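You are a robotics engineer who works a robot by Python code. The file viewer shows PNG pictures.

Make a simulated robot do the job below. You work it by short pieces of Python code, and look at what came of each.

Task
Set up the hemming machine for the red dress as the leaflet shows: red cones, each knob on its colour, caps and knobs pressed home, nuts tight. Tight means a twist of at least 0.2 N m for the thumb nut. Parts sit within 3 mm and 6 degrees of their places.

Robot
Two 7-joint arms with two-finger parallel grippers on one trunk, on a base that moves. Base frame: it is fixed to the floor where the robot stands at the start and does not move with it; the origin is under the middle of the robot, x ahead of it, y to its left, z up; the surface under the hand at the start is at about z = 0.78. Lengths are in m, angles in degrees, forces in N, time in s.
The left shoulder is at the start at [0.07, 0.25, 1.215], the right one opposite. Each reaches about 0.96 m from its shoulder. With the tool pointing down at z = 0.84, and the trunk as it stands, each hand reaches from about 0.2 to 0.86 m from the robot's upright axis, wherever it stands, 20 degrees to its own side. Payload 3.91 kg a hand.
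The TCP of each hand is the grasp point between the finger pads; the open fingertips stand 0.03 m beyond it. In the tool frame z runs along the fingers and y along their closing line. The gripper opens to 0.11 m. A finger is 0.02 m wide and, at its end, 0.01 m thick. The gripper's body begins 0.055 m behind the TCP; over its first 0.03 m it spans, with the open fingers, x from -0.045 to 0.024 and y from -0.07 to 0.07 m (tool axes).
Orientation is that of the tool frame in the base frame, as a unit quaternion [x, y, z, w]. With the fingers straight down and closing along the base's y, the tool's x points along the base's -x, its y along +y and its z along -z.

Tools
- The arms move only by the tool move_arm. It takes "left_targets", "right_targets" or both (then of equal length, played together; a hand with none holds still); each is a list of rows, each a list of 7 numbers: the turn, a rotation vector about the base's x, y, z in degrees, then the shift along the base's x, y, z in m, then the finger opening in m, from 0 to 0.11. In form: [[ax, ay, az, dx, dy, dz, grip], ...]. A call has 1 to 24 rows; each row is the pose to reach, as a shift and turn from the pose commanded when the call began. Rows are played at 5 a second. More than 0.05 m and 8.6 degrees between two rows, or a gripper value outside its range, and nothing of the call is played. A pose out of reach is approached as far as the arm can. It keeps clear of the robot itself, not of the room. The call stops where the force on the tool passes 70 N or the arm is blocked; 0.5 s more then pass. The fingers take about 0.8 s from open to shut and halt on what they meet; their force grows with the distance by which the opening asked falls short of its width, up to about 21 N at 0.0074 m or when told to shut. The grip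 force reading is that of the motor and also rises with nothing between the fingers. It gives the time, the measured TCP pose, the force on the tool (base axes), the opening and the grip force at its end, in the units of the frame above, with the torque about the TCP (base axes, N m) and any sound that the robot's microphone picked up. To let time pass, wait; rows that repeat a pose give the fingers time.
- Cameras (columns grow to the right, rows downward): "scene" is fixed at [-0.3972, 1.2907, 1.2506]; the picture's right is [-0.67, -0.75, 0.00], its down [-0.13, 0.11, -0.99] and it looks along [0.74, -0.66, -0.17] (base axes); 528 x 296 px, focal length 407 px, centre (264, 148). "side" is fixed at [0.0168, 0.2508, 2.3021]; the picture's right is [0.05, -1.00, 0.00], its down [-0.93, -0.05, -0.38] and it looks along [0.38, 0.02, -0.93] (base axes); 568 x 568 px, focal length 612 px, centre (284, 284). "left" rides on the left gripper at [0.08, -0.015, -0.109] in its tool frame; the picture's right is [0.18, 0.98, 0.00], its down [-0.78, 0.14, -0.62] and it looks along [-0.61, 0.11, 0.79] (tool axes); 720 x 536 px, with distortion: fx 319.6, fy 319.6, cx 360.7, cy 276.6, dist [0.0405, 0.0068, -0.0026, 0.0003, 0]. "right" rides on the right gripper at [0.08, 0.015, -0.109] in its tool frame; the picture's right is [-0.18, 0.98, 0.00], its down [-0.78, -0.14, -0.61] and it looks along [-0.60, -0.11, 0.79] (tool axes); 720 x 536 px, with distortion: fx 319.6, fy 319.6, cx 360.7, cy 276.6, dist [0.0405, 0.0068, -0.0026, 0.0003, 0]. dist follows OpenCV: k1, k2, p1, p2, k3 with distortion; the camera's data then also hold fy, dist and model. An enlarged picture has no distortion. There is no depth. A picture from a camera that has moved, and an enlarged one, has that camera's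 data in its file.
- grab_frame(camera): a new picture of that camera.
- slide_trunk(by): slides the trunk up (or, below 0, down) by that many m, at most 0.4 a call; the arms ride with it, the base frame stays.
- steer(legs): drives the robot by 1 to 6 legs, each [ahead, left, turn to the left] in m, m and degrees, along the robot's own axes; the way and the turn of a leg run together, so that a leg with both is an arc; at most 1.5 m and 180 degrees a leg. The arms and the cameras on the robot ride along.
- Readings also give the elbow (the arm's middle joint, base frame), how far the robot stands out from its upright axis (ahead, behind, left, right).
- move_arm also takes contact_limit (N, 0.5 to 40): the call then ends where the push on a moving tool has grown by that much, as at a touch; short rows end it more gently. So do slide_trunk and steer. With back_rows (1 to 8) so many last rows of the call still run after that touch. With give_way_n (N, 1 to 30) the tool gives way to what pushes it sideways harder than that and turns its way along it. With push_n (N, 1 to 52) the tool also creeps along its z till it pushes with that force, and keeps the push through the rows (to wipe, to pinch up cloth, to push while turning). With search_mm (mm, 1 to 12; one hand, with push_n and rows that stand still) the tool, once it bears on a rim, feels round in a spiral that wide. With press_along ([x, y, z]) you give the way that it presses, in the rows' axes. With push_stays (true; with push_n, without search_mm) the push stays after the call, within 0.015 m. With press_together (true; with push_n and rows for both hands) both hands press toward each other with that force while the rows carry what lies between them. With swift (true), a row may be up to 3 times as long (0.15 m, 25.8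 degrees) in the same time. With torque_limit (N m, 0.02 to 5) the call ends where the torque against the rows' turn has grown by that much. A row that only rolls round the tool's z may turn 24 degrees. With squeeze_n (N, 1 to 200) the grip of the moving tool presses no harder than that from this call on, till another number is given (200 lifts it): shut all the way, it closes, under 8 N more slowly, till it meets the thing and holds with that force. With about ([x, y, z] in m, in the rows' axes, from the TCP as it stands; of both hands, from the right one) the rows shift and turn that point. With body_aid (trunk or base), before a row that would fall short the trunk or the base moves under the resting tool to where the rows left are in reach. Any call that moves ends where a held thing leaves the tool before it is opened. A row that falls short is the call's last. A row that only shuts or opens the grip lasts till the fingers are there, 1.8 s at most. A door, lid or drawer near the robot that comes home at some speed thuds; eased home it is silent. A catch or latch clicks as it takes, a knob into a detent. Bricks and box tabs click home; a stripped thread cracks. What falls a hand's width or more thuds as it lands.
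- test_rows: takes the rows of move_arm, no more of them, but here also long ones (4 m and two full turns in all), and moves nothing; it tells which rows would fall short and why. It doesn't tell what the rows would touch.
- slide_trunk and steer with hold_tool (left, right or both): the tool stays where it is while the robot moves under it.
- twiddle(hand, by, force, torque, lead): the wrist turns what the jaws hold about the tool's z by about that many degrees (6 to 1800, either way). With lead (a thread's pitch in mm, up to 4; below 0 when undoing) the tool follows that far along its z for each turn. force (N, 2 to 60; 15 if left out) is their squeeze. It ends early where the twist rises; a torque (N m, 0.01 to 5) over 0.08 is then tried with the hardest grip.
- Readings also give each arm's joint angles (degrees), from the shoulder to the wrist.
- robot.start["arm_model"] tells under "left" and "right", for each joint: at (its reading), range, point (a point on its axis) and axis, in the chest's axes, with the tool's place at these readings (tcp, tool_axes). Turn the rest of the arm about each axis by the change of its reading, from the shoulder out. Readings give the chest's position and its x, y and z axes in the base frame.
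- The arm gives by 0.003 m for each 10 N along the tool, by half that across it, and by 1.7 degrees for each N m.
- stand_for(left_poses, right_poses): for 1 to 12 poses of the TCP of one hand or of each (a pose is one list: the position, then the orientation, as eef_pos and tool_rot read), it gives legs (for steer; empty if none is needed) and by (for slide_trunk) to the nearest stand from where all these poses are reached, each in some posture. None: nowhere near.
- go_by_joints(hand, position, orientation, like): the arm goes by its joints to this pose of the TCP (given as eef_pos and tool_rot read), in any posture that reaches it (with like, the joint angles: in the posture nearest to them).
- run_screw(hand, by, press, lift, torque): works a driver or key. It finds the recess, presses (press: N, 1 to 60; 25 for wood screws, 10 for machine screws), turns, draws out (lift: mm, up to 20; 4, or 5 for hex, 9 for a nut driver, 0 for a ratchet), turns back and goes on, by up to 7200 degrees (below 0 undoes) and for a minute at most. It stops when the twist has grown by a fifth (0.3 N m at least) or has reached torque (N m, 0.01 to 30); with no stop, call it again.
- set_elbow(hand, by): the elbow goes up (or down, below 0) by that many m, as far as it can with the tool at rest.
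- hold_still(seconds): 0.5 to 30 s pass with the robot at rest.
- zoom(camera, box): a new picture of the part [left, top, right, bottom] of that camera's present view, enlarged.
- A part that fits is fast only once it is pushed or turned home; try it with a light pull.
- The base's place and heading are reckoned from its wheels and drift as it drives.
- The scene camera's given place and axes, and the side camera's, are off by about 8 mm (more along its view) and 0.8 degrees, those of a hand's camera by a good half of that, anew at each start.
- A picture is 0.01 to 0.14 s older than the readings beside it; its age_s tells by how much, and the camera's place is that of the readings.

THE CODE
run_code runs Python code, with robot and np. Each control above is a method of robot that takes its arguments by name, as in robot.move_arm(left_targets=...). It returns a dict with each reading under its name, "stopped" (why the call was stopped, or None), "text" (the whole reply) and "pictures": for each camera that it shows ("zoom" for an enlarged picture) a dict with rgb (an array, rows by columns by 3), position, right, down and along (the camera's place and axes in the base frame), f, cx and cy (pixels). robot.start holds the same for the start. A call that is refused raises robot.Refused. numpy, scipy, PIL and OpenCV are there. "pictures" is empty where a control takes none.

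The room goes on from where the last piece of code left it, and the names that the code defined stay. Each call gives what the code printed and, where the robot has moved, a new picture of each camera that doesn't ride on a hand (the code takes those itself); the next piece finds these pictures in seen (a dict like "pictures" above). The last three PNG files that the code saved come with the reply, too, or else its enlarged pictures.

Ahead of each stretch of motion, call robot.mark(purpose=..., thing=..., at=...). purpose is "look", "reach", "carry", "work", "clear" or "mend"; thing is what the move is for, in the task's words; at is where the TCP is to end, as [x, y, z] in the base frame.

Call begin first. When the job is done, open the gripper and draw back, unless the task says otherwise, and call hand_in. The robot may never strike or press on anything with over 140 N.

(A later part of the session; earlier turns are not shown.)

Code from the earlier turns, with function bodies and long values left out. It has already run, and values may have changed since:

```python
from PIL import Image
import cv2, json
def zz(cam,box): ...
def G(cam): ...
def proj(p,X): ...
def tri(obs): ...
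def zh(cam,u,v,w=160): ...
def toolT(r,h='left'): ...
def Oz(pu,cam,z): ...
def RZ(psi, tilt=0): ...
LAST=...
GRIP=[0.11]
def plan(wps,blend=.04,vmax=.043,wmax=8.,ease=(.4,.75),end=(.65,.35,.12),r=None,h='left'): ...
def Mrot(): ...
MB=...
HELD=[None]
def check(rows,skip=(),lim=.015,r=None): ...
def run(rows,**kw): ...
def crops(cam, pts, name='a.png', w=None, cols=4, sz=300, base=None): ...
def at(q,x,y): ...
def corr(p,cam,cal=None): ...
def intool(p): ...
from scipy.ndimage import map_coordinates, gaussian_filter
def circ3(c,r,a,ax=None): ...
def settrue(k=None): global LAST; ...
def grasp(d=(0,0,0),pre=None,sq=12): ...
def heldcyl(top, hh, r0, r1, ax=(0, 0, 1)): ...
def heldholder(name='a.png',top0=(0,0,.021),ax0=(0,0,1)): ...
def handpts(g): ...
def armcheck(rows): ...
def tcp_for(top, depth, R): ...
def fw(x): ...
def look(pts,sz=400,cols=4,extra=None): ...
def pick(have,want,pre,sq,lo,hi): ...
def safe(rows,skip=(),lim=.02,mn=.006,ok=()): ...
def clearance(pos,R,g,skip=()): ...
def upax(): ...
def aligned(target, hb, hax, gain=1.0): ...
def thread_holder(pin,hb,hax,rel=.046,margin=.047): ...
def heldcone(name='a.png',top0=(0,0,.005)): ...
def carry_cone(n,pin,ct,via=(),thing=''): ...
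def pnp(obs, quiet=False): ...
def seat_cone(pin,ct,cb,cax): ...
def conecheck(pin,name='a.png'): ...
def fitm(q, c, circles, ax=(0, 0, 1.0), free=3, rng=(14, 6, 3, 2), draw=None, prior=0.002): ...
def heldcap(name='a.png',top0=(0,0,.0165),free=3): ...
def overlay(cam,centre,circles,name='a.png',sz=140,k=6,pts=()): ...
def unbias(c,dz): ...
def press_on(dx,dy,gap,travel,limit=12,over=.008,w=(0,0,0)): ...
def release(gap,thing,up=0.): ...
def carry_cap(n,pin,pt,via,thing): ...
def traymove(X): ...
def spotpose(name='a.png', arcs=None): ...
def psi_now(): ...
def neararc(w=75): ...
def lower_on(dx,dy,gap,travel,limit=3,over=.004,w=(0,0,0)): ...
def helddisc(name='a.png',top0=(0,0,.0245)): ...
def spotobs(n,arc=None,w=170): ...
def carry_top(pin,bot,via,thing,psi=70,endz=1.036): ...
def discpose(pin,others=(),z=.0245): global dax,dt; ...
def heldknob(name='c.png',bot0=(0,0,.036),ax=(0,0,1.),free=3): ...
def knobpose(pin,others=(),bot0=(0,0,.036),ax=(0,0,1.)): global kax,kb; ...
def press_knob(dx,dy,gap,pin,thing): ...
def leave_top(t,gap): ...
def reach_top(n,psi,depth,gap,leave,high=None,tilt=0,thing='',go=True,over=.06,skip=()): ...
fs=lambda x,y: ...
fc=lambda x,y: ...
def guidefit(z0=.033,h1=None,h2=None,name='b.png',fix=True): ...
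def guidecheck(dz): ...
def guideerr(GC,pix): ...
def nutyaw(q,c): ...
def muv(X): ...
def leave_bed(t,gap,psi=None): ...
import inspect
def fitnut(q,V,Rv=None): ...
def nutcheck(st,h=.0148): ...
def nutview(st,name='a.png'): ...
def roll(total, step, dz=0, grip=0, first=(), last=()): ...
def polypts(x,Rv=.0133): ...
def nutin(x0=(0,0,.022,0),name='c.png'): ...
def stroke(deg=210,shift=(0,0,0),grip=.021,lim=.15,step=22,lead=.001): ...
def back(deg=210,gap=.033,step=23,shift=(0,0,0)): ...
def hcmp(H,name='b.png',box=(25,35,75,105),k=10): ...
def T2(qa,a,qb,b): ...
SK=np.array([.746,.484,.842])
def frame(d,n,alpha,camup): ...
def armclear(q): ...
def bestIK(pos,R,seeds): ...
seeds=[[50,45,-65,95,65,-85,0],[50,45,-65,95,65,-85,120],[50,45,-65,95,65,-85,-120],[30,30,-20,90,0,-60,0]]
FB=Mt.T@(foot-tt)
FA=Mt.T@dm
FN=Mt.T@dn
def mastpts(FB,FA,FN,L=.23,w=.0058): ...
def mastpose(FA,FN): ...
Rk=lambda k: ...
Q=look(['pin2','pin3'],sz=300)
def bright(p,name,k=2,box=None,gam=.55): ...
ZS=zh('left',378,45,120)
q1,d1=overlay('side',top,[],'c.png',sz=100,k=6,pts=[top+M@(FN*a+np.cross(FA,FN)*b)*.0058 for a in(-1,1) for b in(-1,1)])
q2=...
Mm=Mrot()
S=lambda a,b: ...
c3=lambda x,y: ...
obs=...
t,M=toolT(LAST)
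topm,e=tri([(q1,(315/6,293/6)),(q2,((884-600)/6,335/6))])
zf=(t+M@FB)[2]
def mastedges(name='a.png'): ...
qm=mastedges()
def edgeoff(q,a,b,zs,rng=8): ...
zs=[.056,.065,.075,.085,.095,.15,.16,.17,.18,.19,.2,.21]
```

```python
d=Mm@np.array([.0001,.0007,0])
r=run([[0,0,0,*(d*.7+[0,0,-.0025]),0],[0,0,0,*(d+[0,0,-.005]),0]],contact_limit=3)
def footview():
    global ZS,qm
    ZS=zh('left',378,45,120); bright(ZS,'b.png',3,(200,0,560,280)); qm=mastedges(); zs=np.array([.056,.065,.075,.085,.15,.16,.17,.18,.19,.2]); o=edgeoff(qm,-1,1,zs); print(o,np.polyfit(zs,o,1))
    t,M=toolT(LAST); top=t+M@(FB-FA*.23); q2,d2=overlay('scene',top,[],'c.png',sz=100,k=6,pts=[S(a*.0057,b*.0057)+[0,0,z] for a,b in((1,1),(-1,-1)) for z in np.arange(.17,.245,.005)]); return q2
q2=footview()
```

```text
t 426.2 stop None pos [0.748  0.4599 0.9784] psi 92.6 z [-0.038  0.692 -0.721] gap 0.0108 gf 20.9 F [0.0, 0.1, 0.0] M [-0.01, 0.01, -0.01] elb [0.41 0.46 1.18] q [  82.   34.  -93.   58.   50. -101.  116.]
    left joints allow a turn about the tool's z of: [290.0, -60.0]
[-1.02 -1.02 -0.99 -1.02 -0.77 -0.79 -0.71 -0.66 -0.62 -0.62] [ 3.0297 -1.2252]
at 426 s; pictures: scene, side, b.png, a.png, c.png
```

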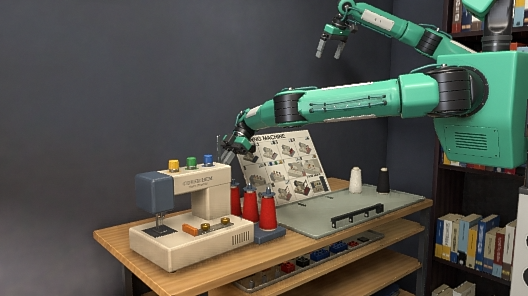

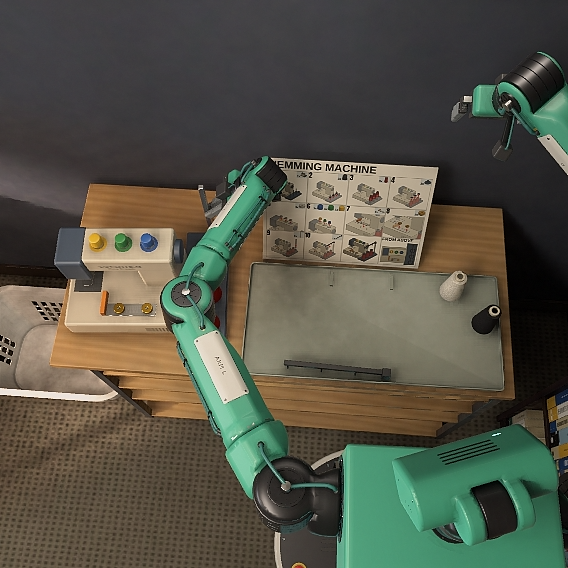

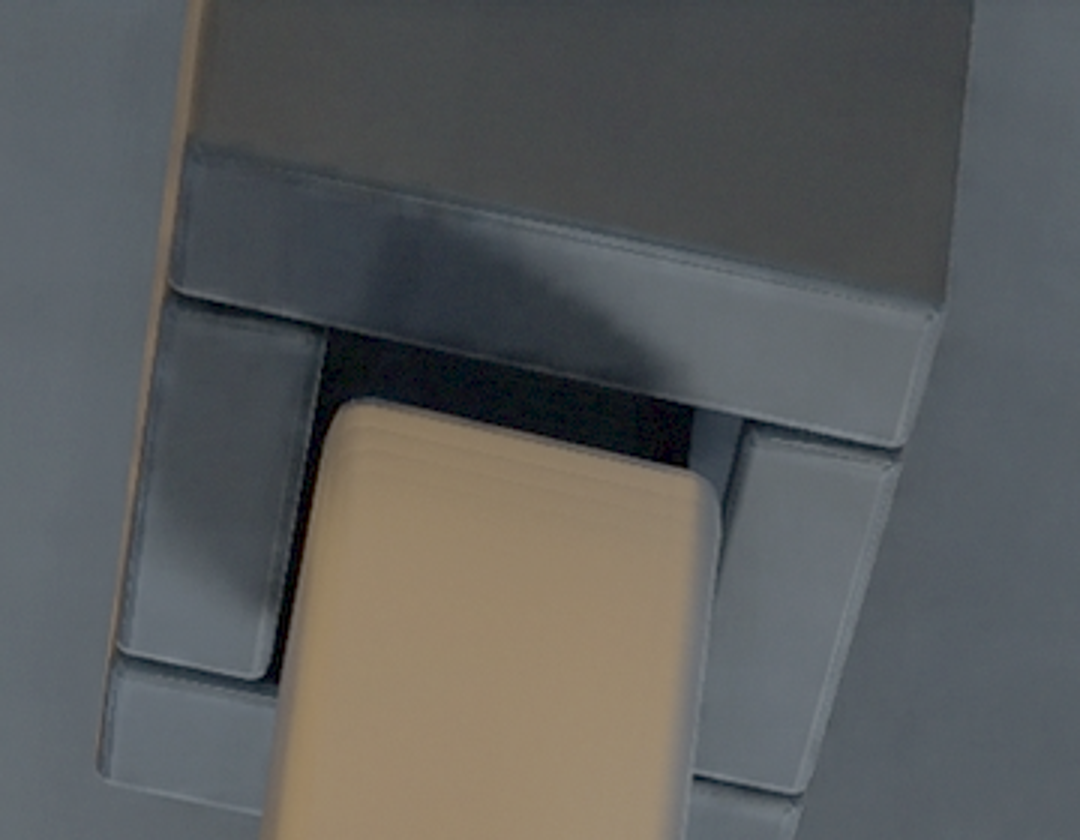

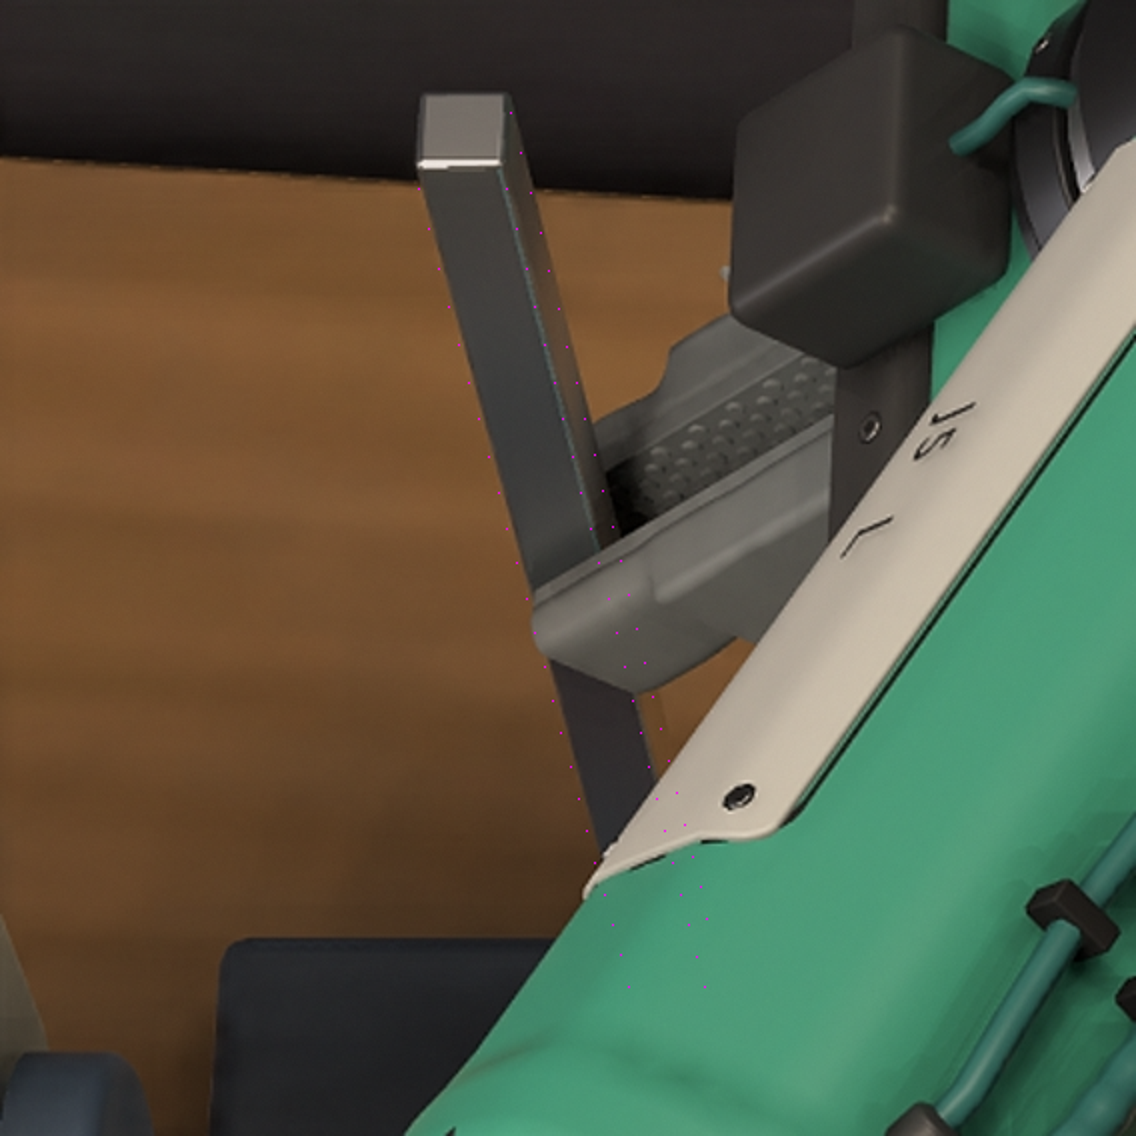

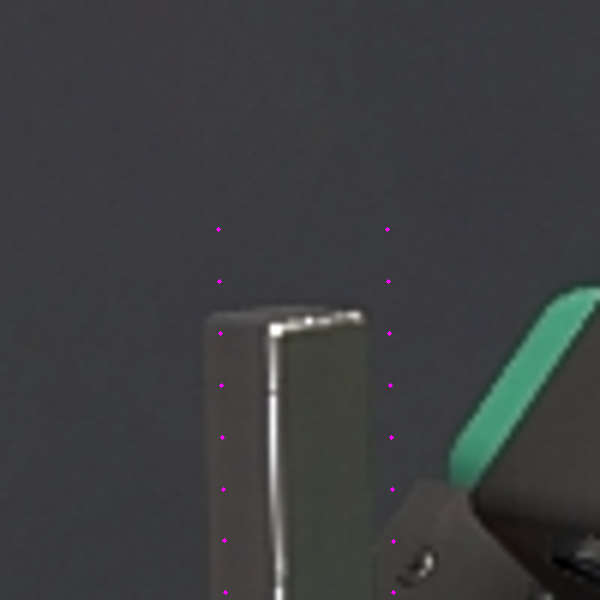

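```python
d=Mm@np.array([-.0001,.0012,0])
r=run([[0,0,0,*(d+[0,0,-.0008]),0]],contact_limit=3); q2=footview()
```

```text
t 426.7 stop None pos [0.7478 0.4613 0.9786] psi 92.6 z [-0.038  0.692 -0.721] gap 0.0108 gf 21.1 F [0.8, 0.7, -1.0] M [-0.02, 0.05, 0.0] elb [0.41 0.46 1.18] q [  82.   34.  -93.   58.   50. -101.  116.]
    left joints allow a turn about the tool's z of: [290.0, -60.0]
[-1.16 -1.19 -1.11 -1.09 -0.85 -0.84 -0.78 -0.72 -0.71 -0.66] [ 3.6187 -1.3926]
at 427 s; pictures: scene, side, b.png, a.png, c.png
```

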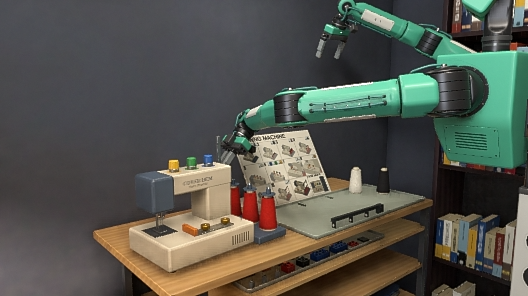

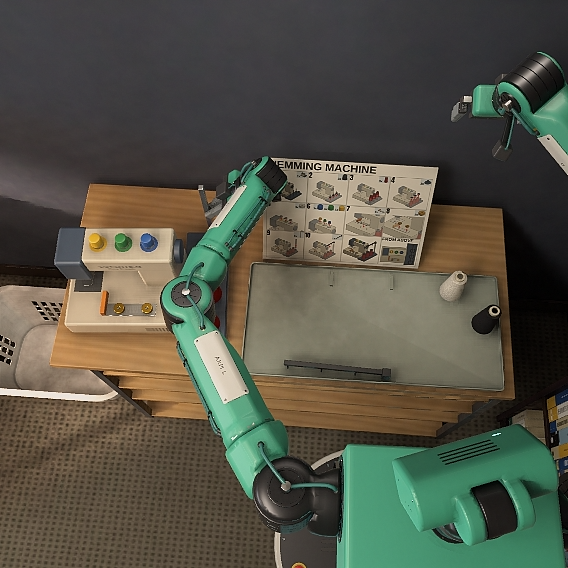

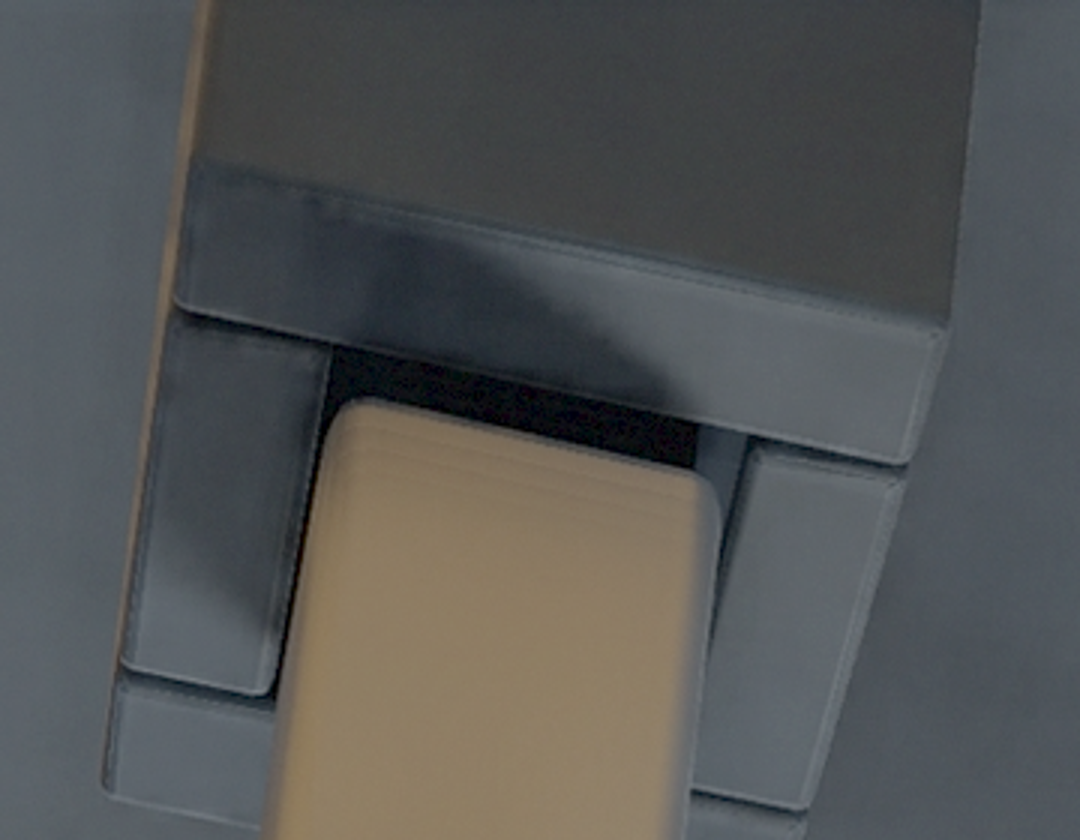

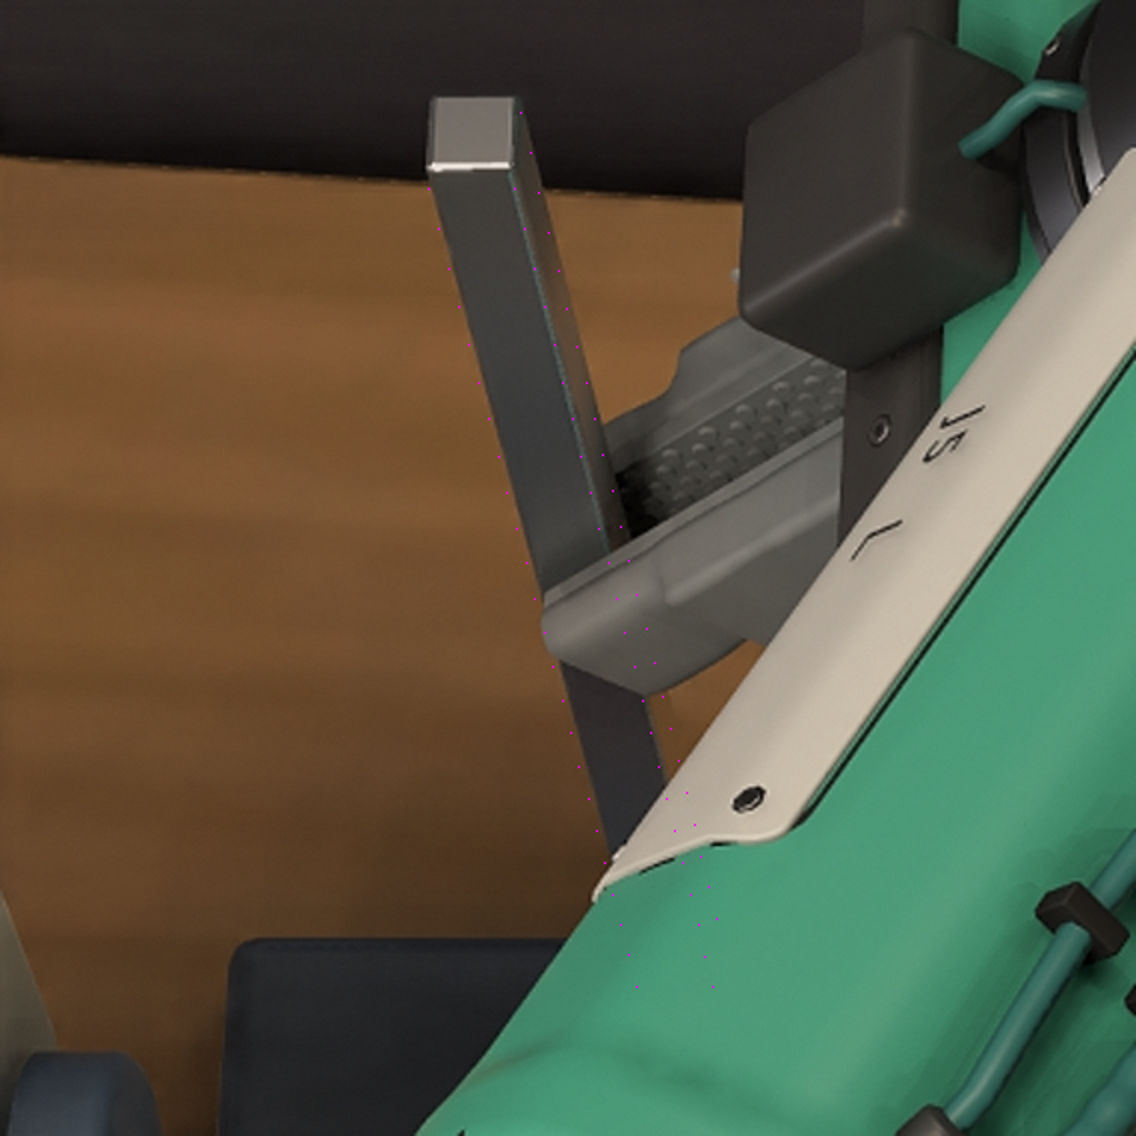

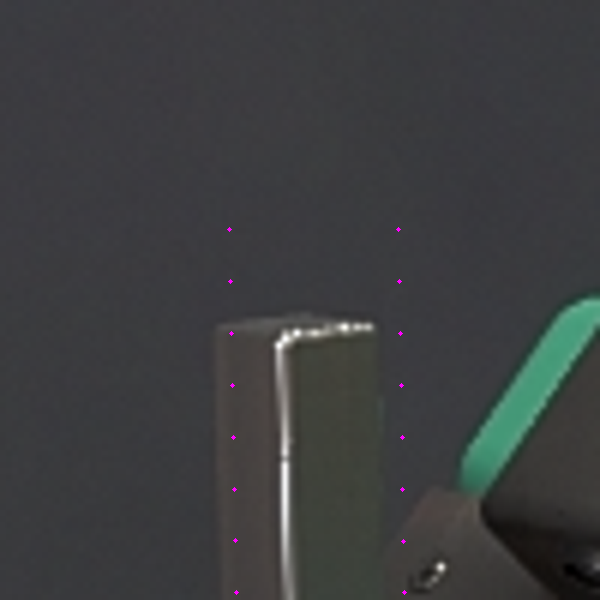

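```python
d=Mm@np.array([-.0002,.0014,0])
r=run([[0,0,0,*d,0]]); q2=footview()
```

```text
t 427.2 stop None pos [0.7495 0.4631 0.9779] psi 92.6 z [-0.038  0.692 -0.721] gap 0.0108 gf 21.2 F [0.4, 1.3, 0.1] M [0.02, 0.0, -0.02] elb [0.41 0.46 1.18] q [  82.   34.  -93.   58.   50. -101.  116.]
    left joints allow a turn about the tool's z of: [290.0, -60.0]
[0.34 0.28 0.37 0.35 0.59 0.6  0.67 0.71 0.76 0.78] [3.36   0.0978]
at 427 s; pictures: scene, side, b.png, a.png, c.png
```

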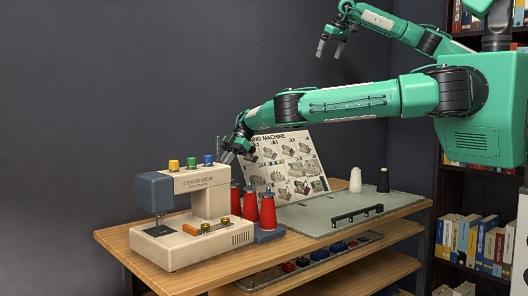

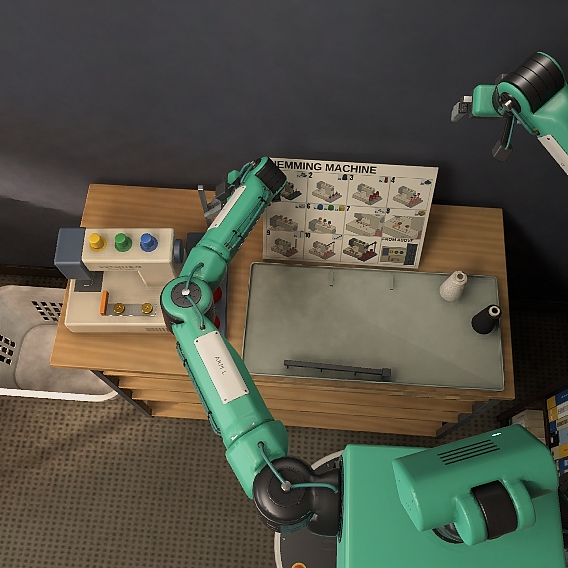

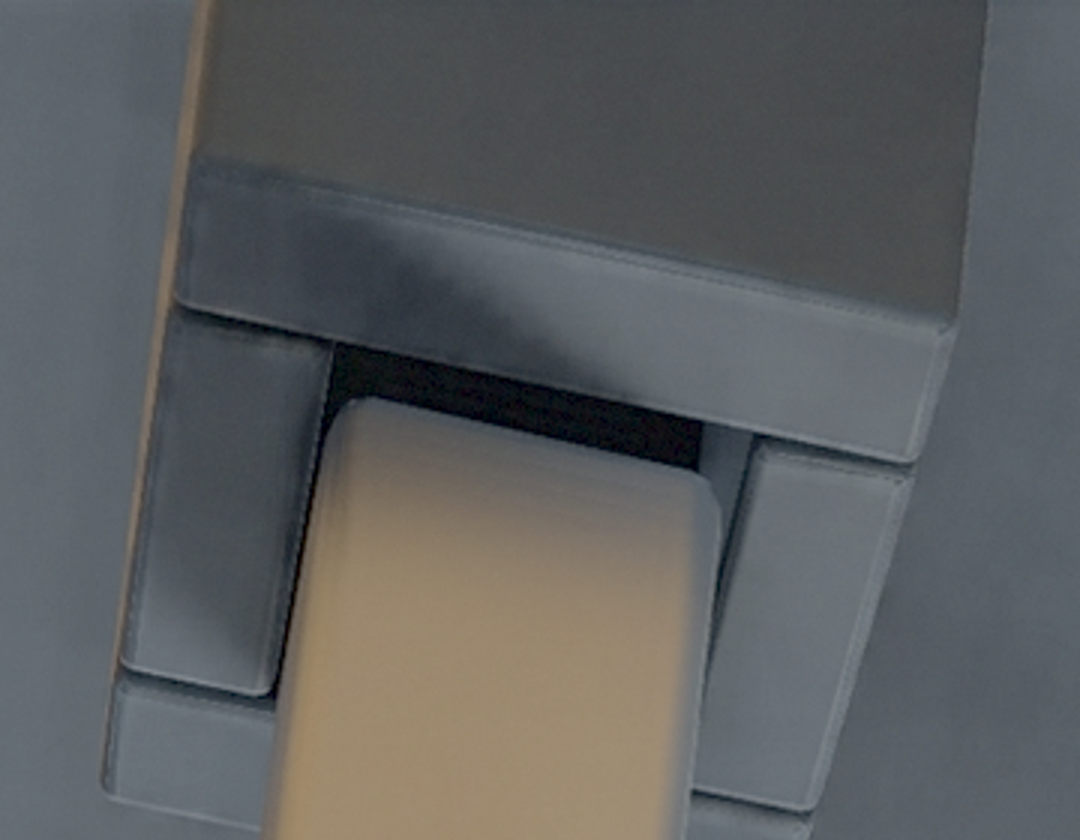

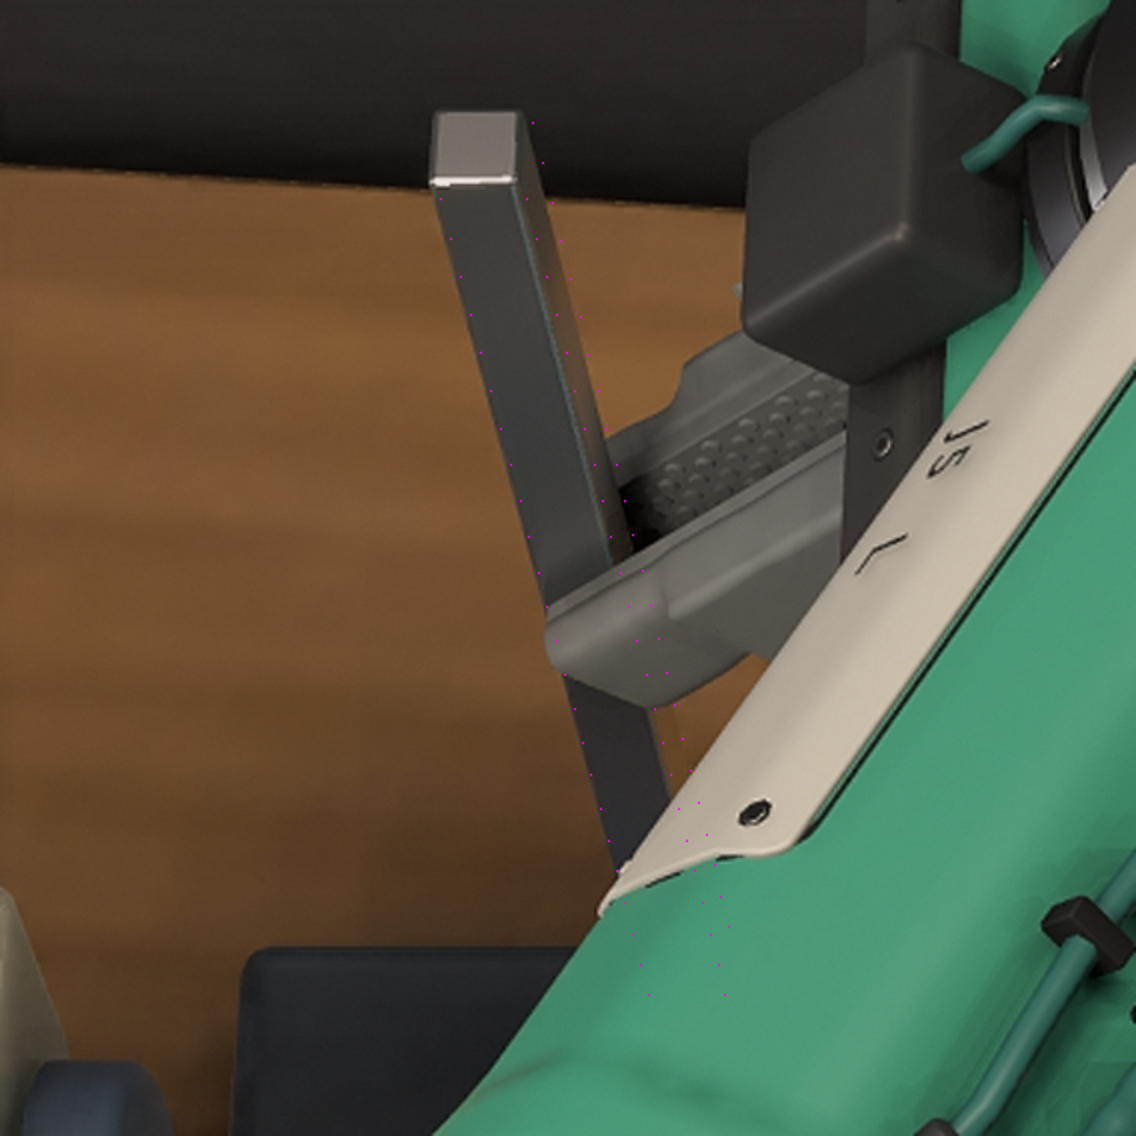

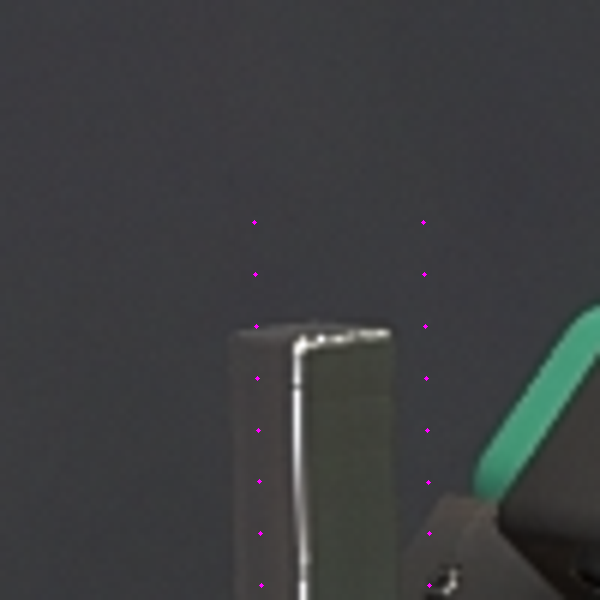

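```python
zs=[.002,.005,.009,.014,.019,.024,.029,.034,.038,.042]
r=run([[0,0,0,-.0002-.0006*z/.04,-.0003*z/.04,-z,0] for z in zs],contact_limit=6); q2=footview()
```

```text
t 429.9 stop stopped in row 10 (left hand): the force on the tool changed by as much as was asked; the commanded pose now lies on the row's line, as far along as the tool got pos [0.7467 0.4628 0.9423] psi 92.8 z [-0.04   0.698 -0.715] gap 0.0108 gf 21.4 F [0.6, -1.1, 1.9] M [-0.03, -0.11, 0.02] elb [0.41 0.45 1.17] q [ 80.  33. -96.  56.  50. -98. 118.]
    left joints allow a turn about the tool's z of: [290.0, -60.0] | stopped in row 10 (left hand): the force on the tool changed by as much as was asked; the commanded pose now lies on the row's line, as far along as the tool got
[ 0.34  1.58  1.53  0.4   0.38  0.38  0.39  0.41  0.41 -1.03] [-8.3089  1.5849]
at 430 s; pictures: scene, side, b.png, a.png, c.png
```

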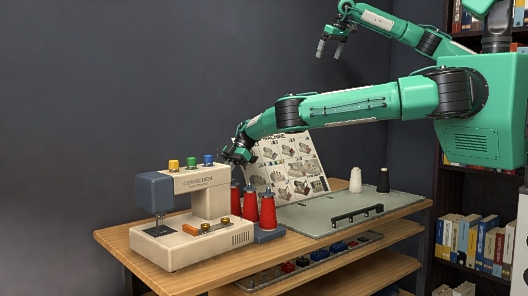

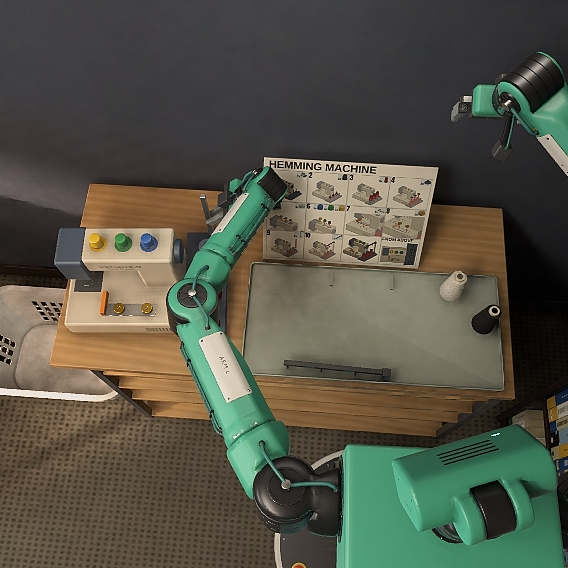

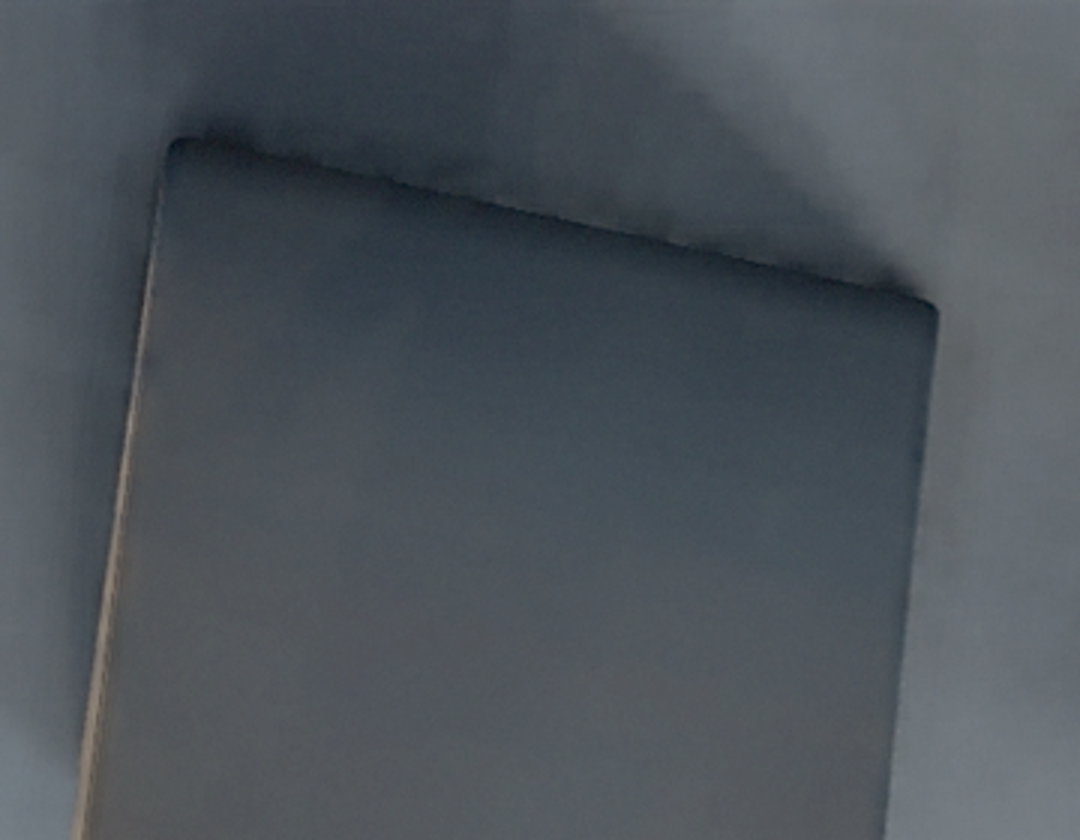

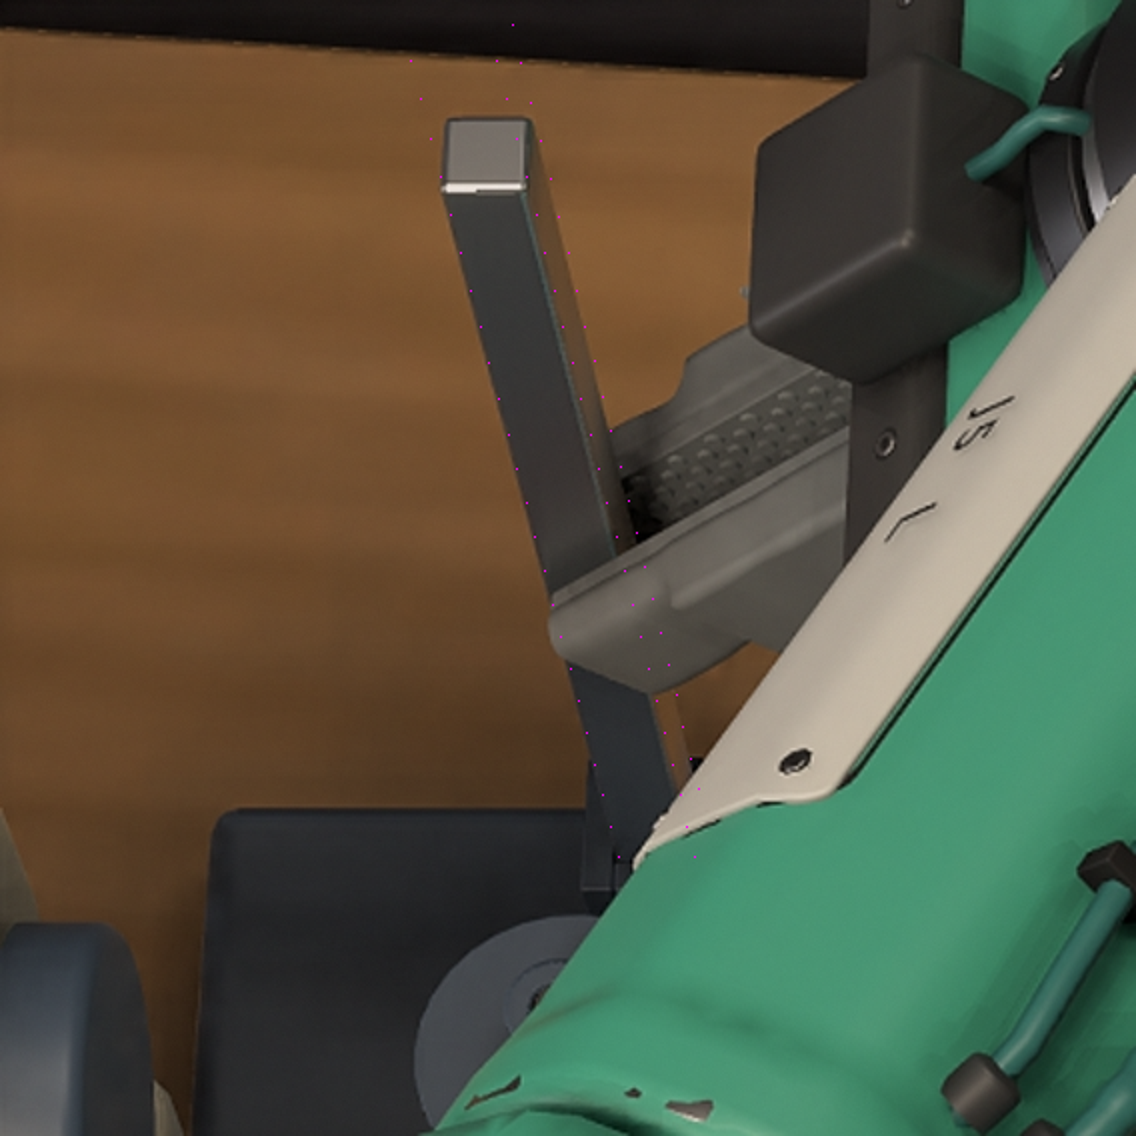

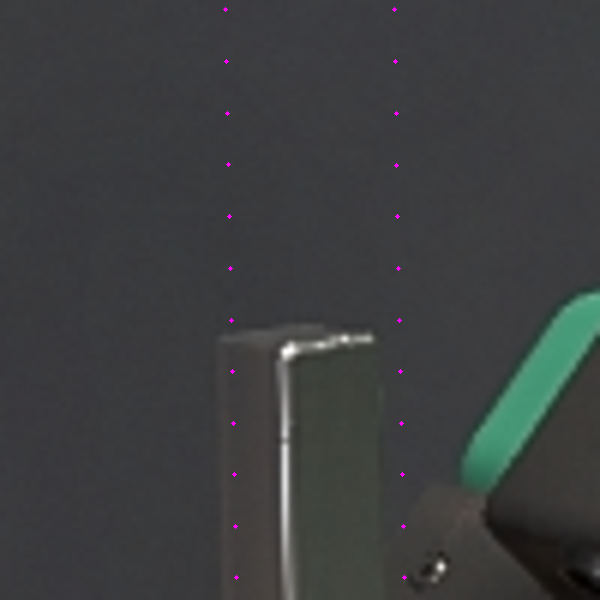

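```python
pts={'tL':np.array([.411,.277,.812]),'tM':np.array([.403,.15,.812]),'tR':np.array([.396,.022,.812])}
A=crops('side',pts,'a.png',sz=200,cols=3); im=Image.open('a.png'); im=Image.fromarray((255*(np.array(im)/255.)**.6).astype(np.uint8)); im.resize((im.width*3,im.height*3),Image.BICUBIC).save('a.png')
B=crops('scene',pts,'b.png',sz=200,cols=3); im=Image.open('b.png'); im=Image.fromarray((255*(np.array(im)/255.)**.6).astype(np.uint8)); im.resize((im.width*3,im.height*3),Image.BICUBIC).save('b.png')
p=zz('side',[300,225,420,275]); bright(p,'c.png',2,gam=.8)
```

```text
at 430 s; pictures: a.png, b.png, c.png
```

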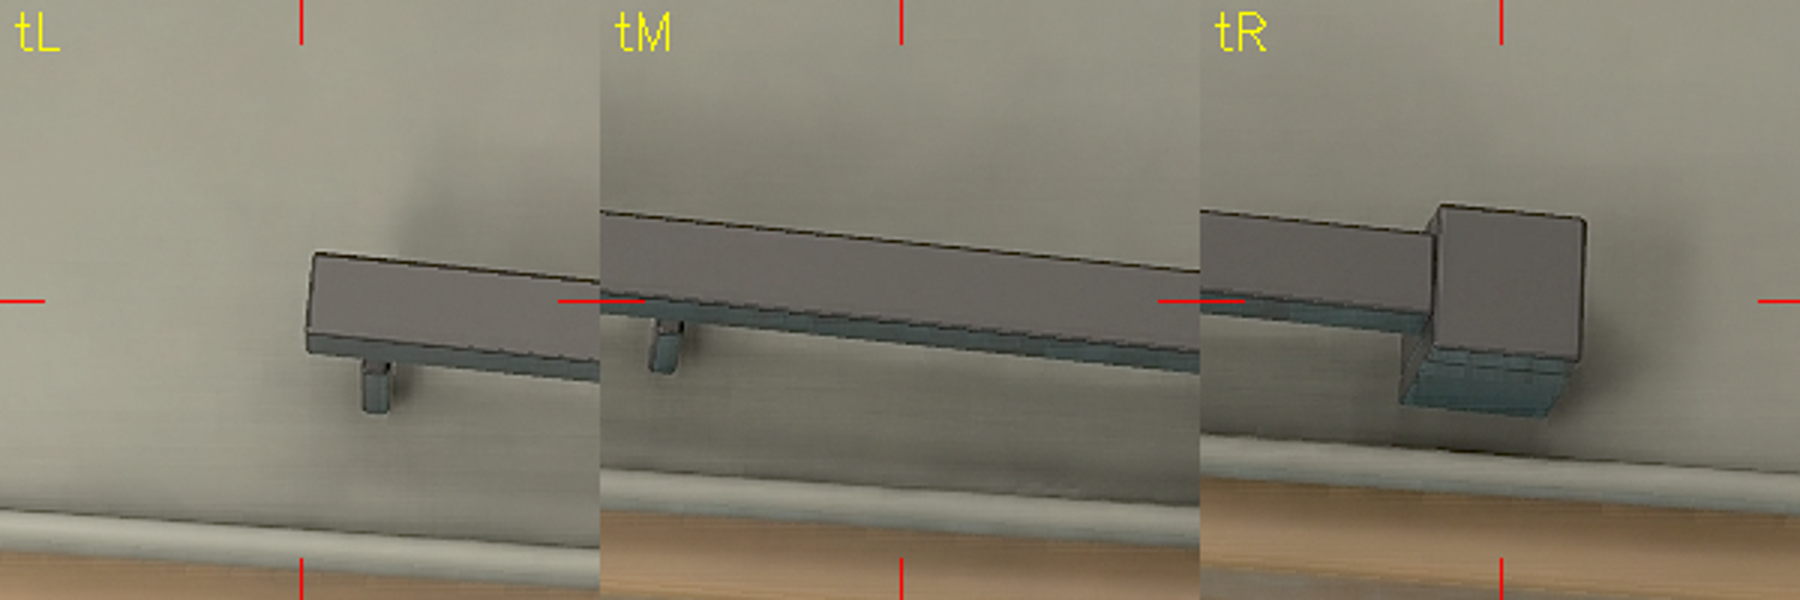

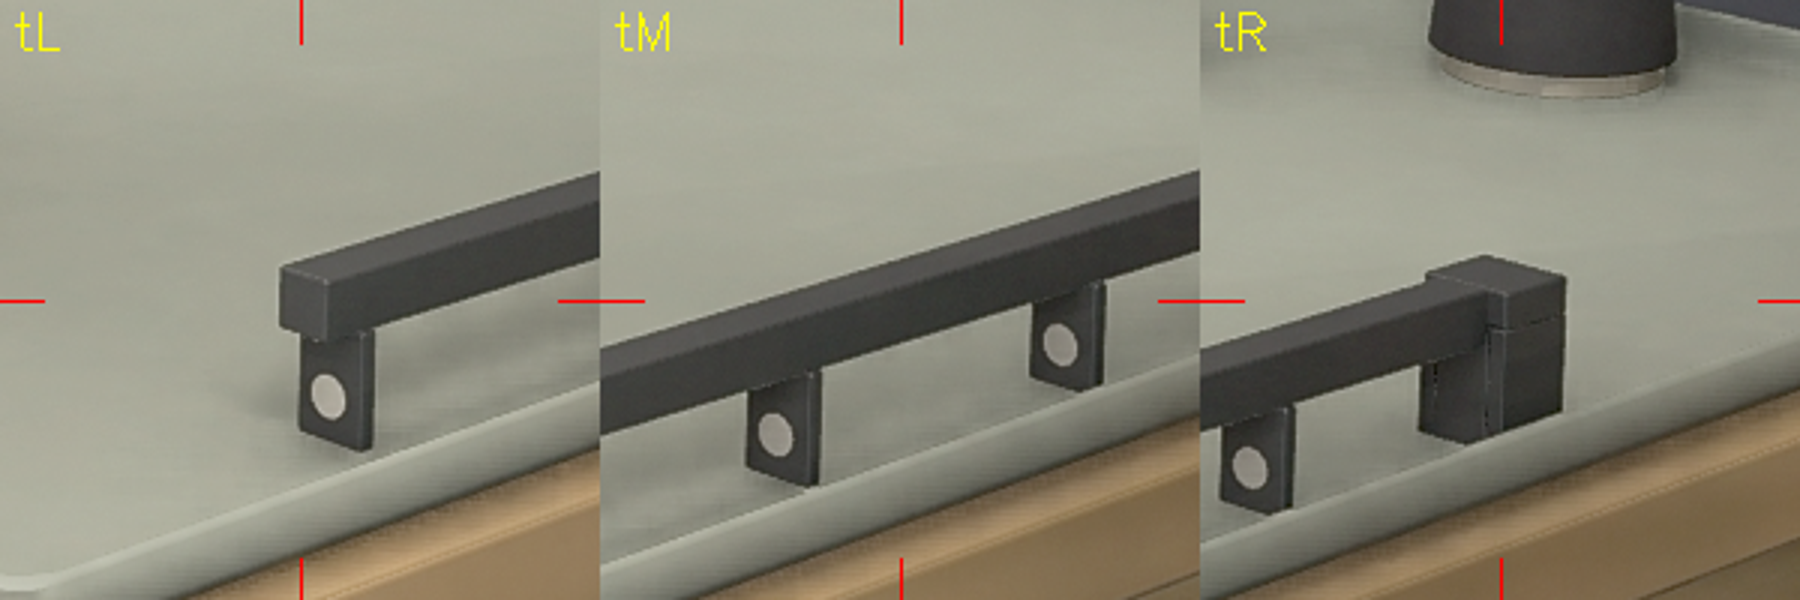

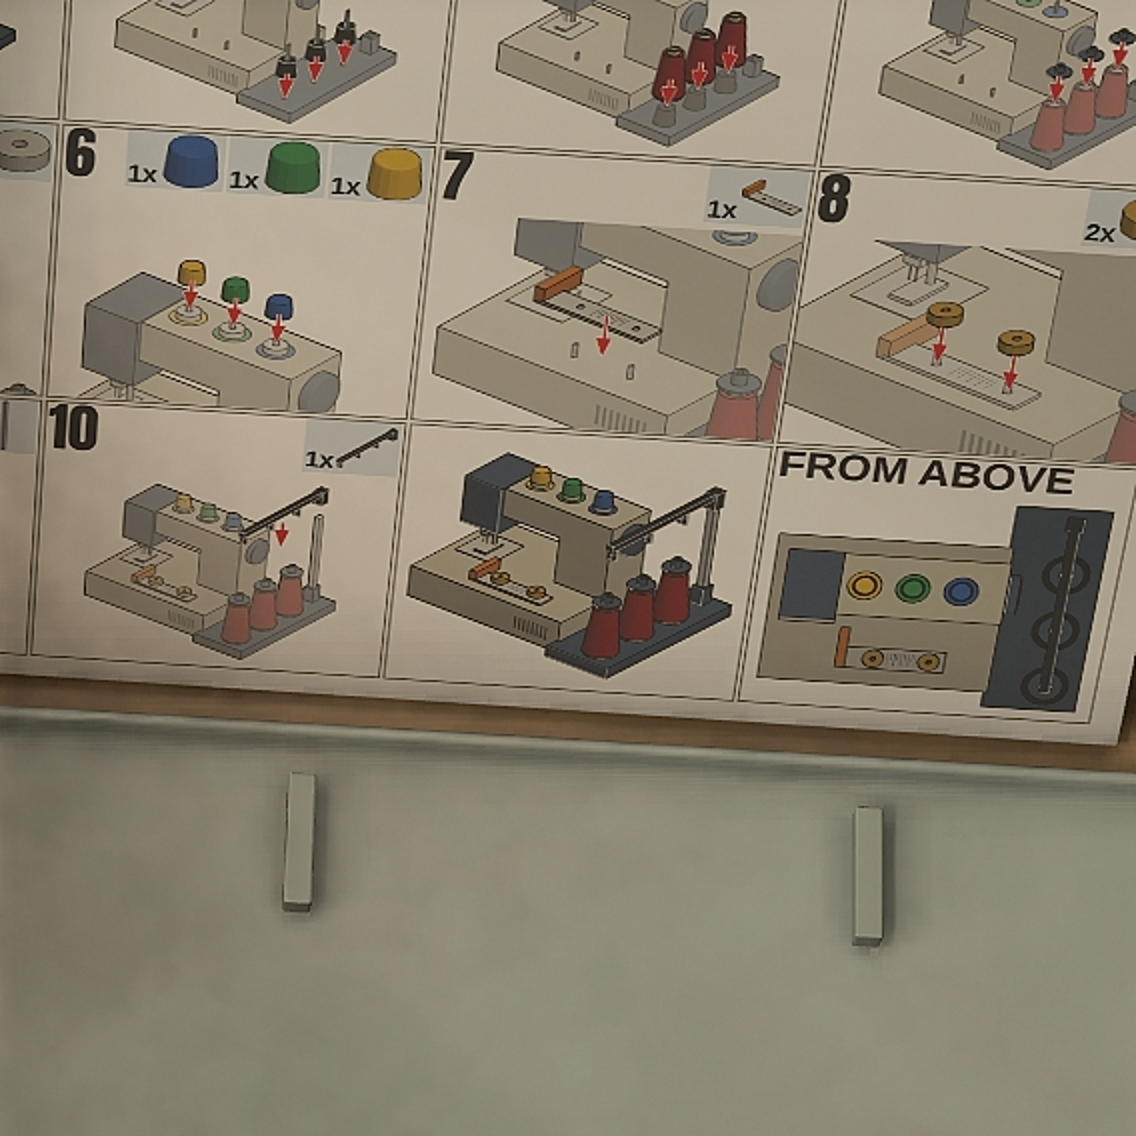

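```python
def T3(qa,a,qb,b):
    pa=at(qa,a[0]/3,a[1]/3); pb=at(qb,b[0]/3,b[1]/3); return tri([(corr(pa[0],'side'),pa[1]),(corr(pb[0],'scene'),pb[1])])
TA={'L_back':T3(A['tL'],(315,253),B['tL'],(280,267)),'L_front':T3(A['tL'],(306,332),B['tL'],(327,280)),'L_frontlow':T3(A['tL'],(308,352),B['tL'],(328,341)),
 'H_lb':T3(A['tR'],(1441,205),B['tR'],(1425,273)),'H_rb':T3(A['tR'],(1587,218),B['tR'],(1485,254)),'H_rf':T3(A['tR'],(1581,361),B['tR'],(1566,276)),'H_lf':T3(A['tR'],(1434,346),B['tR'],(1504,295)),
 'H_rf_low':T3(A['tR'],(1548,418),B['tR'],(1564,413)),'eye_low':T3(A['tL'],(362,412),B['tL'],(362,451))}
for k,v in TA.items(): print(k,v)
print(Oz(at(B['tR'],1504/3,330/3),'scene',.807),Oz(at(B['tR'],1504/3,330/3),'scene',.809),Oz(at(B['tR'],1419/3,431/3),'scene',.783))
```

```text
L_back (array([0.4169, 0.2753, 0.8163]), [0.2, 0.2])
L_front (array([0.4055, 0.276 , 0.8169]), [0.2, 0.2])
L_frontlow (array([0.4054, 0.2757, 0.8054]), [0.0, 0.0])
H_lb (array([0.4079, 0.0307, 0.8167]), [0.2, 0.2])
H_rb (array([0.407 , 0.0108, 0.8169]), [0.1, 0.1])
H_rf (array([0.3871, 0.012 , 0.8169]), [0.4, 0.4])
H_lf (array([0.3884, 0.032 , 0.8167]), [0.5, 0.5])
H_rf_low (array([0.386 , 0.0122, 0.7885]), [0.4, 0.4])
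eye_low (array([0.4029, 0.2681, 0.7835]), [0.0, 0.0])
[0.3931 0.0249 0.807 ] [0.3895 0.0306 0.809 ] [0.4088 0.0294 0.783 ]
at 430 s; pictures: none, as the robot has not moved
```

```python
src=inspect.getsource(plan).replace("v[:3]=np.degrees((w[1]*R0.inv()).as_rotvec())","v[:3]=nearrv(np.degrees((w[1]*R0.inv()).as_rotvec()),V[-1][:3])")
def nearrv(a,prev):
    n=np.linalg.norm(a)
    if n<1e-6: return a
    b=a/n*(n-360); return a if np.linalg.norm(a-prev)<=np.linalg.norm(b-prev) else b
exec(src)
HC=np.mean([TA[k][0] for k in('H_lb','H_rb','H_rf','H_lf')],0); FE=(TA['L_back'][0]+TA['L_front'][0])/2; hd=np.degrees(np.arctan2(*(FE-HC)[1::-1])); print(HC,FE,hd)
for uv in[(1400,447),(1400,481),(1780,470),(1780,515)]: print(Oz(at(A['tR'],uv[0]/3,uv[1]/3),'side',.7935))
print(Oz(at(A['tR'],1548/3,418/3),'side',.783))
MB['mast']=([.154,-.006,.8],[.166,.006,1.0355]); HELD[0]=None
psiP=hd-180; Rp=RZ(psiP); gP=HC+[0,0,-.019+.03]; g0=GRIP[0]; GRIP[0]=.034
t,M=toolT(LAST)
wps=[(t-M[:,2]*.05,None,.034,.02),(np.r_[.69,.37,1.03],RZ(72,-30),.04,.05),(np.r_[.56,.22,1.02],RZ(5,-8),.04,.06),(np.r_[.43,.06,.95],RZ(-62),.04,.05),(gP+[0,0,.06],Rp,.04,.03),(gP+[0,0,.008],)]
rows=plan(wps,vmax=.049,wmax=11,ease=(.5,),end=(.65,.35,.12)); b=check(rows,lim=.025); armcheck(rows); GRIP[0]=g0
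print(robot.test_rows(left_targets=rows[:24].tolist())['text'])
print(bestIK(np.r_[SK[:2],1.075],RZ(2.72),seeds), bestIK(np.r_[SK[:2],1.11],RZ(2.72),seeds))
```

```text
[0.3976 0.0214 0.8168] [0.4112 0.2757 0.8166] 86.9475647884429
[0.3793 0.0333 0.7935]
[0.3745 0.0333 0.7935]
[ 0.3787 -0.0191  0.7935]
[ 0.3723 -0.019   0.7935]
[0.3869 0.0111 0.783 ]
22 rows; close: {'finger-mast': (10.6, 0), 'body-mast': (22.9, 0), 'cam-leaflet': (14.2, 0), 'finger-tarm': (-1.4, 20), 'finger-rimF': (12.3, 21), 'finger-tray': (24.8, 21)}
arm (np.float64(0.053), 'wall', 0) ik err 0.0 q [  72.   22. -105.  116.   66.  -79.    5.] elbow [0.43 0.38 1.11]
every row is in reach
(array([  82.8096,   41.2445,  -64.8548,   49.6369,   72.4135, -101.6792,    8.0937]), np.float64(0.030970014009453904)) (array([  85.9729,   40.6625,  -64.8243,   48.5351,   72.3805, -104.523 ,    7.6421]), np.float64(0.03197262125852431))
at 430 s; pictures: scene, side
```

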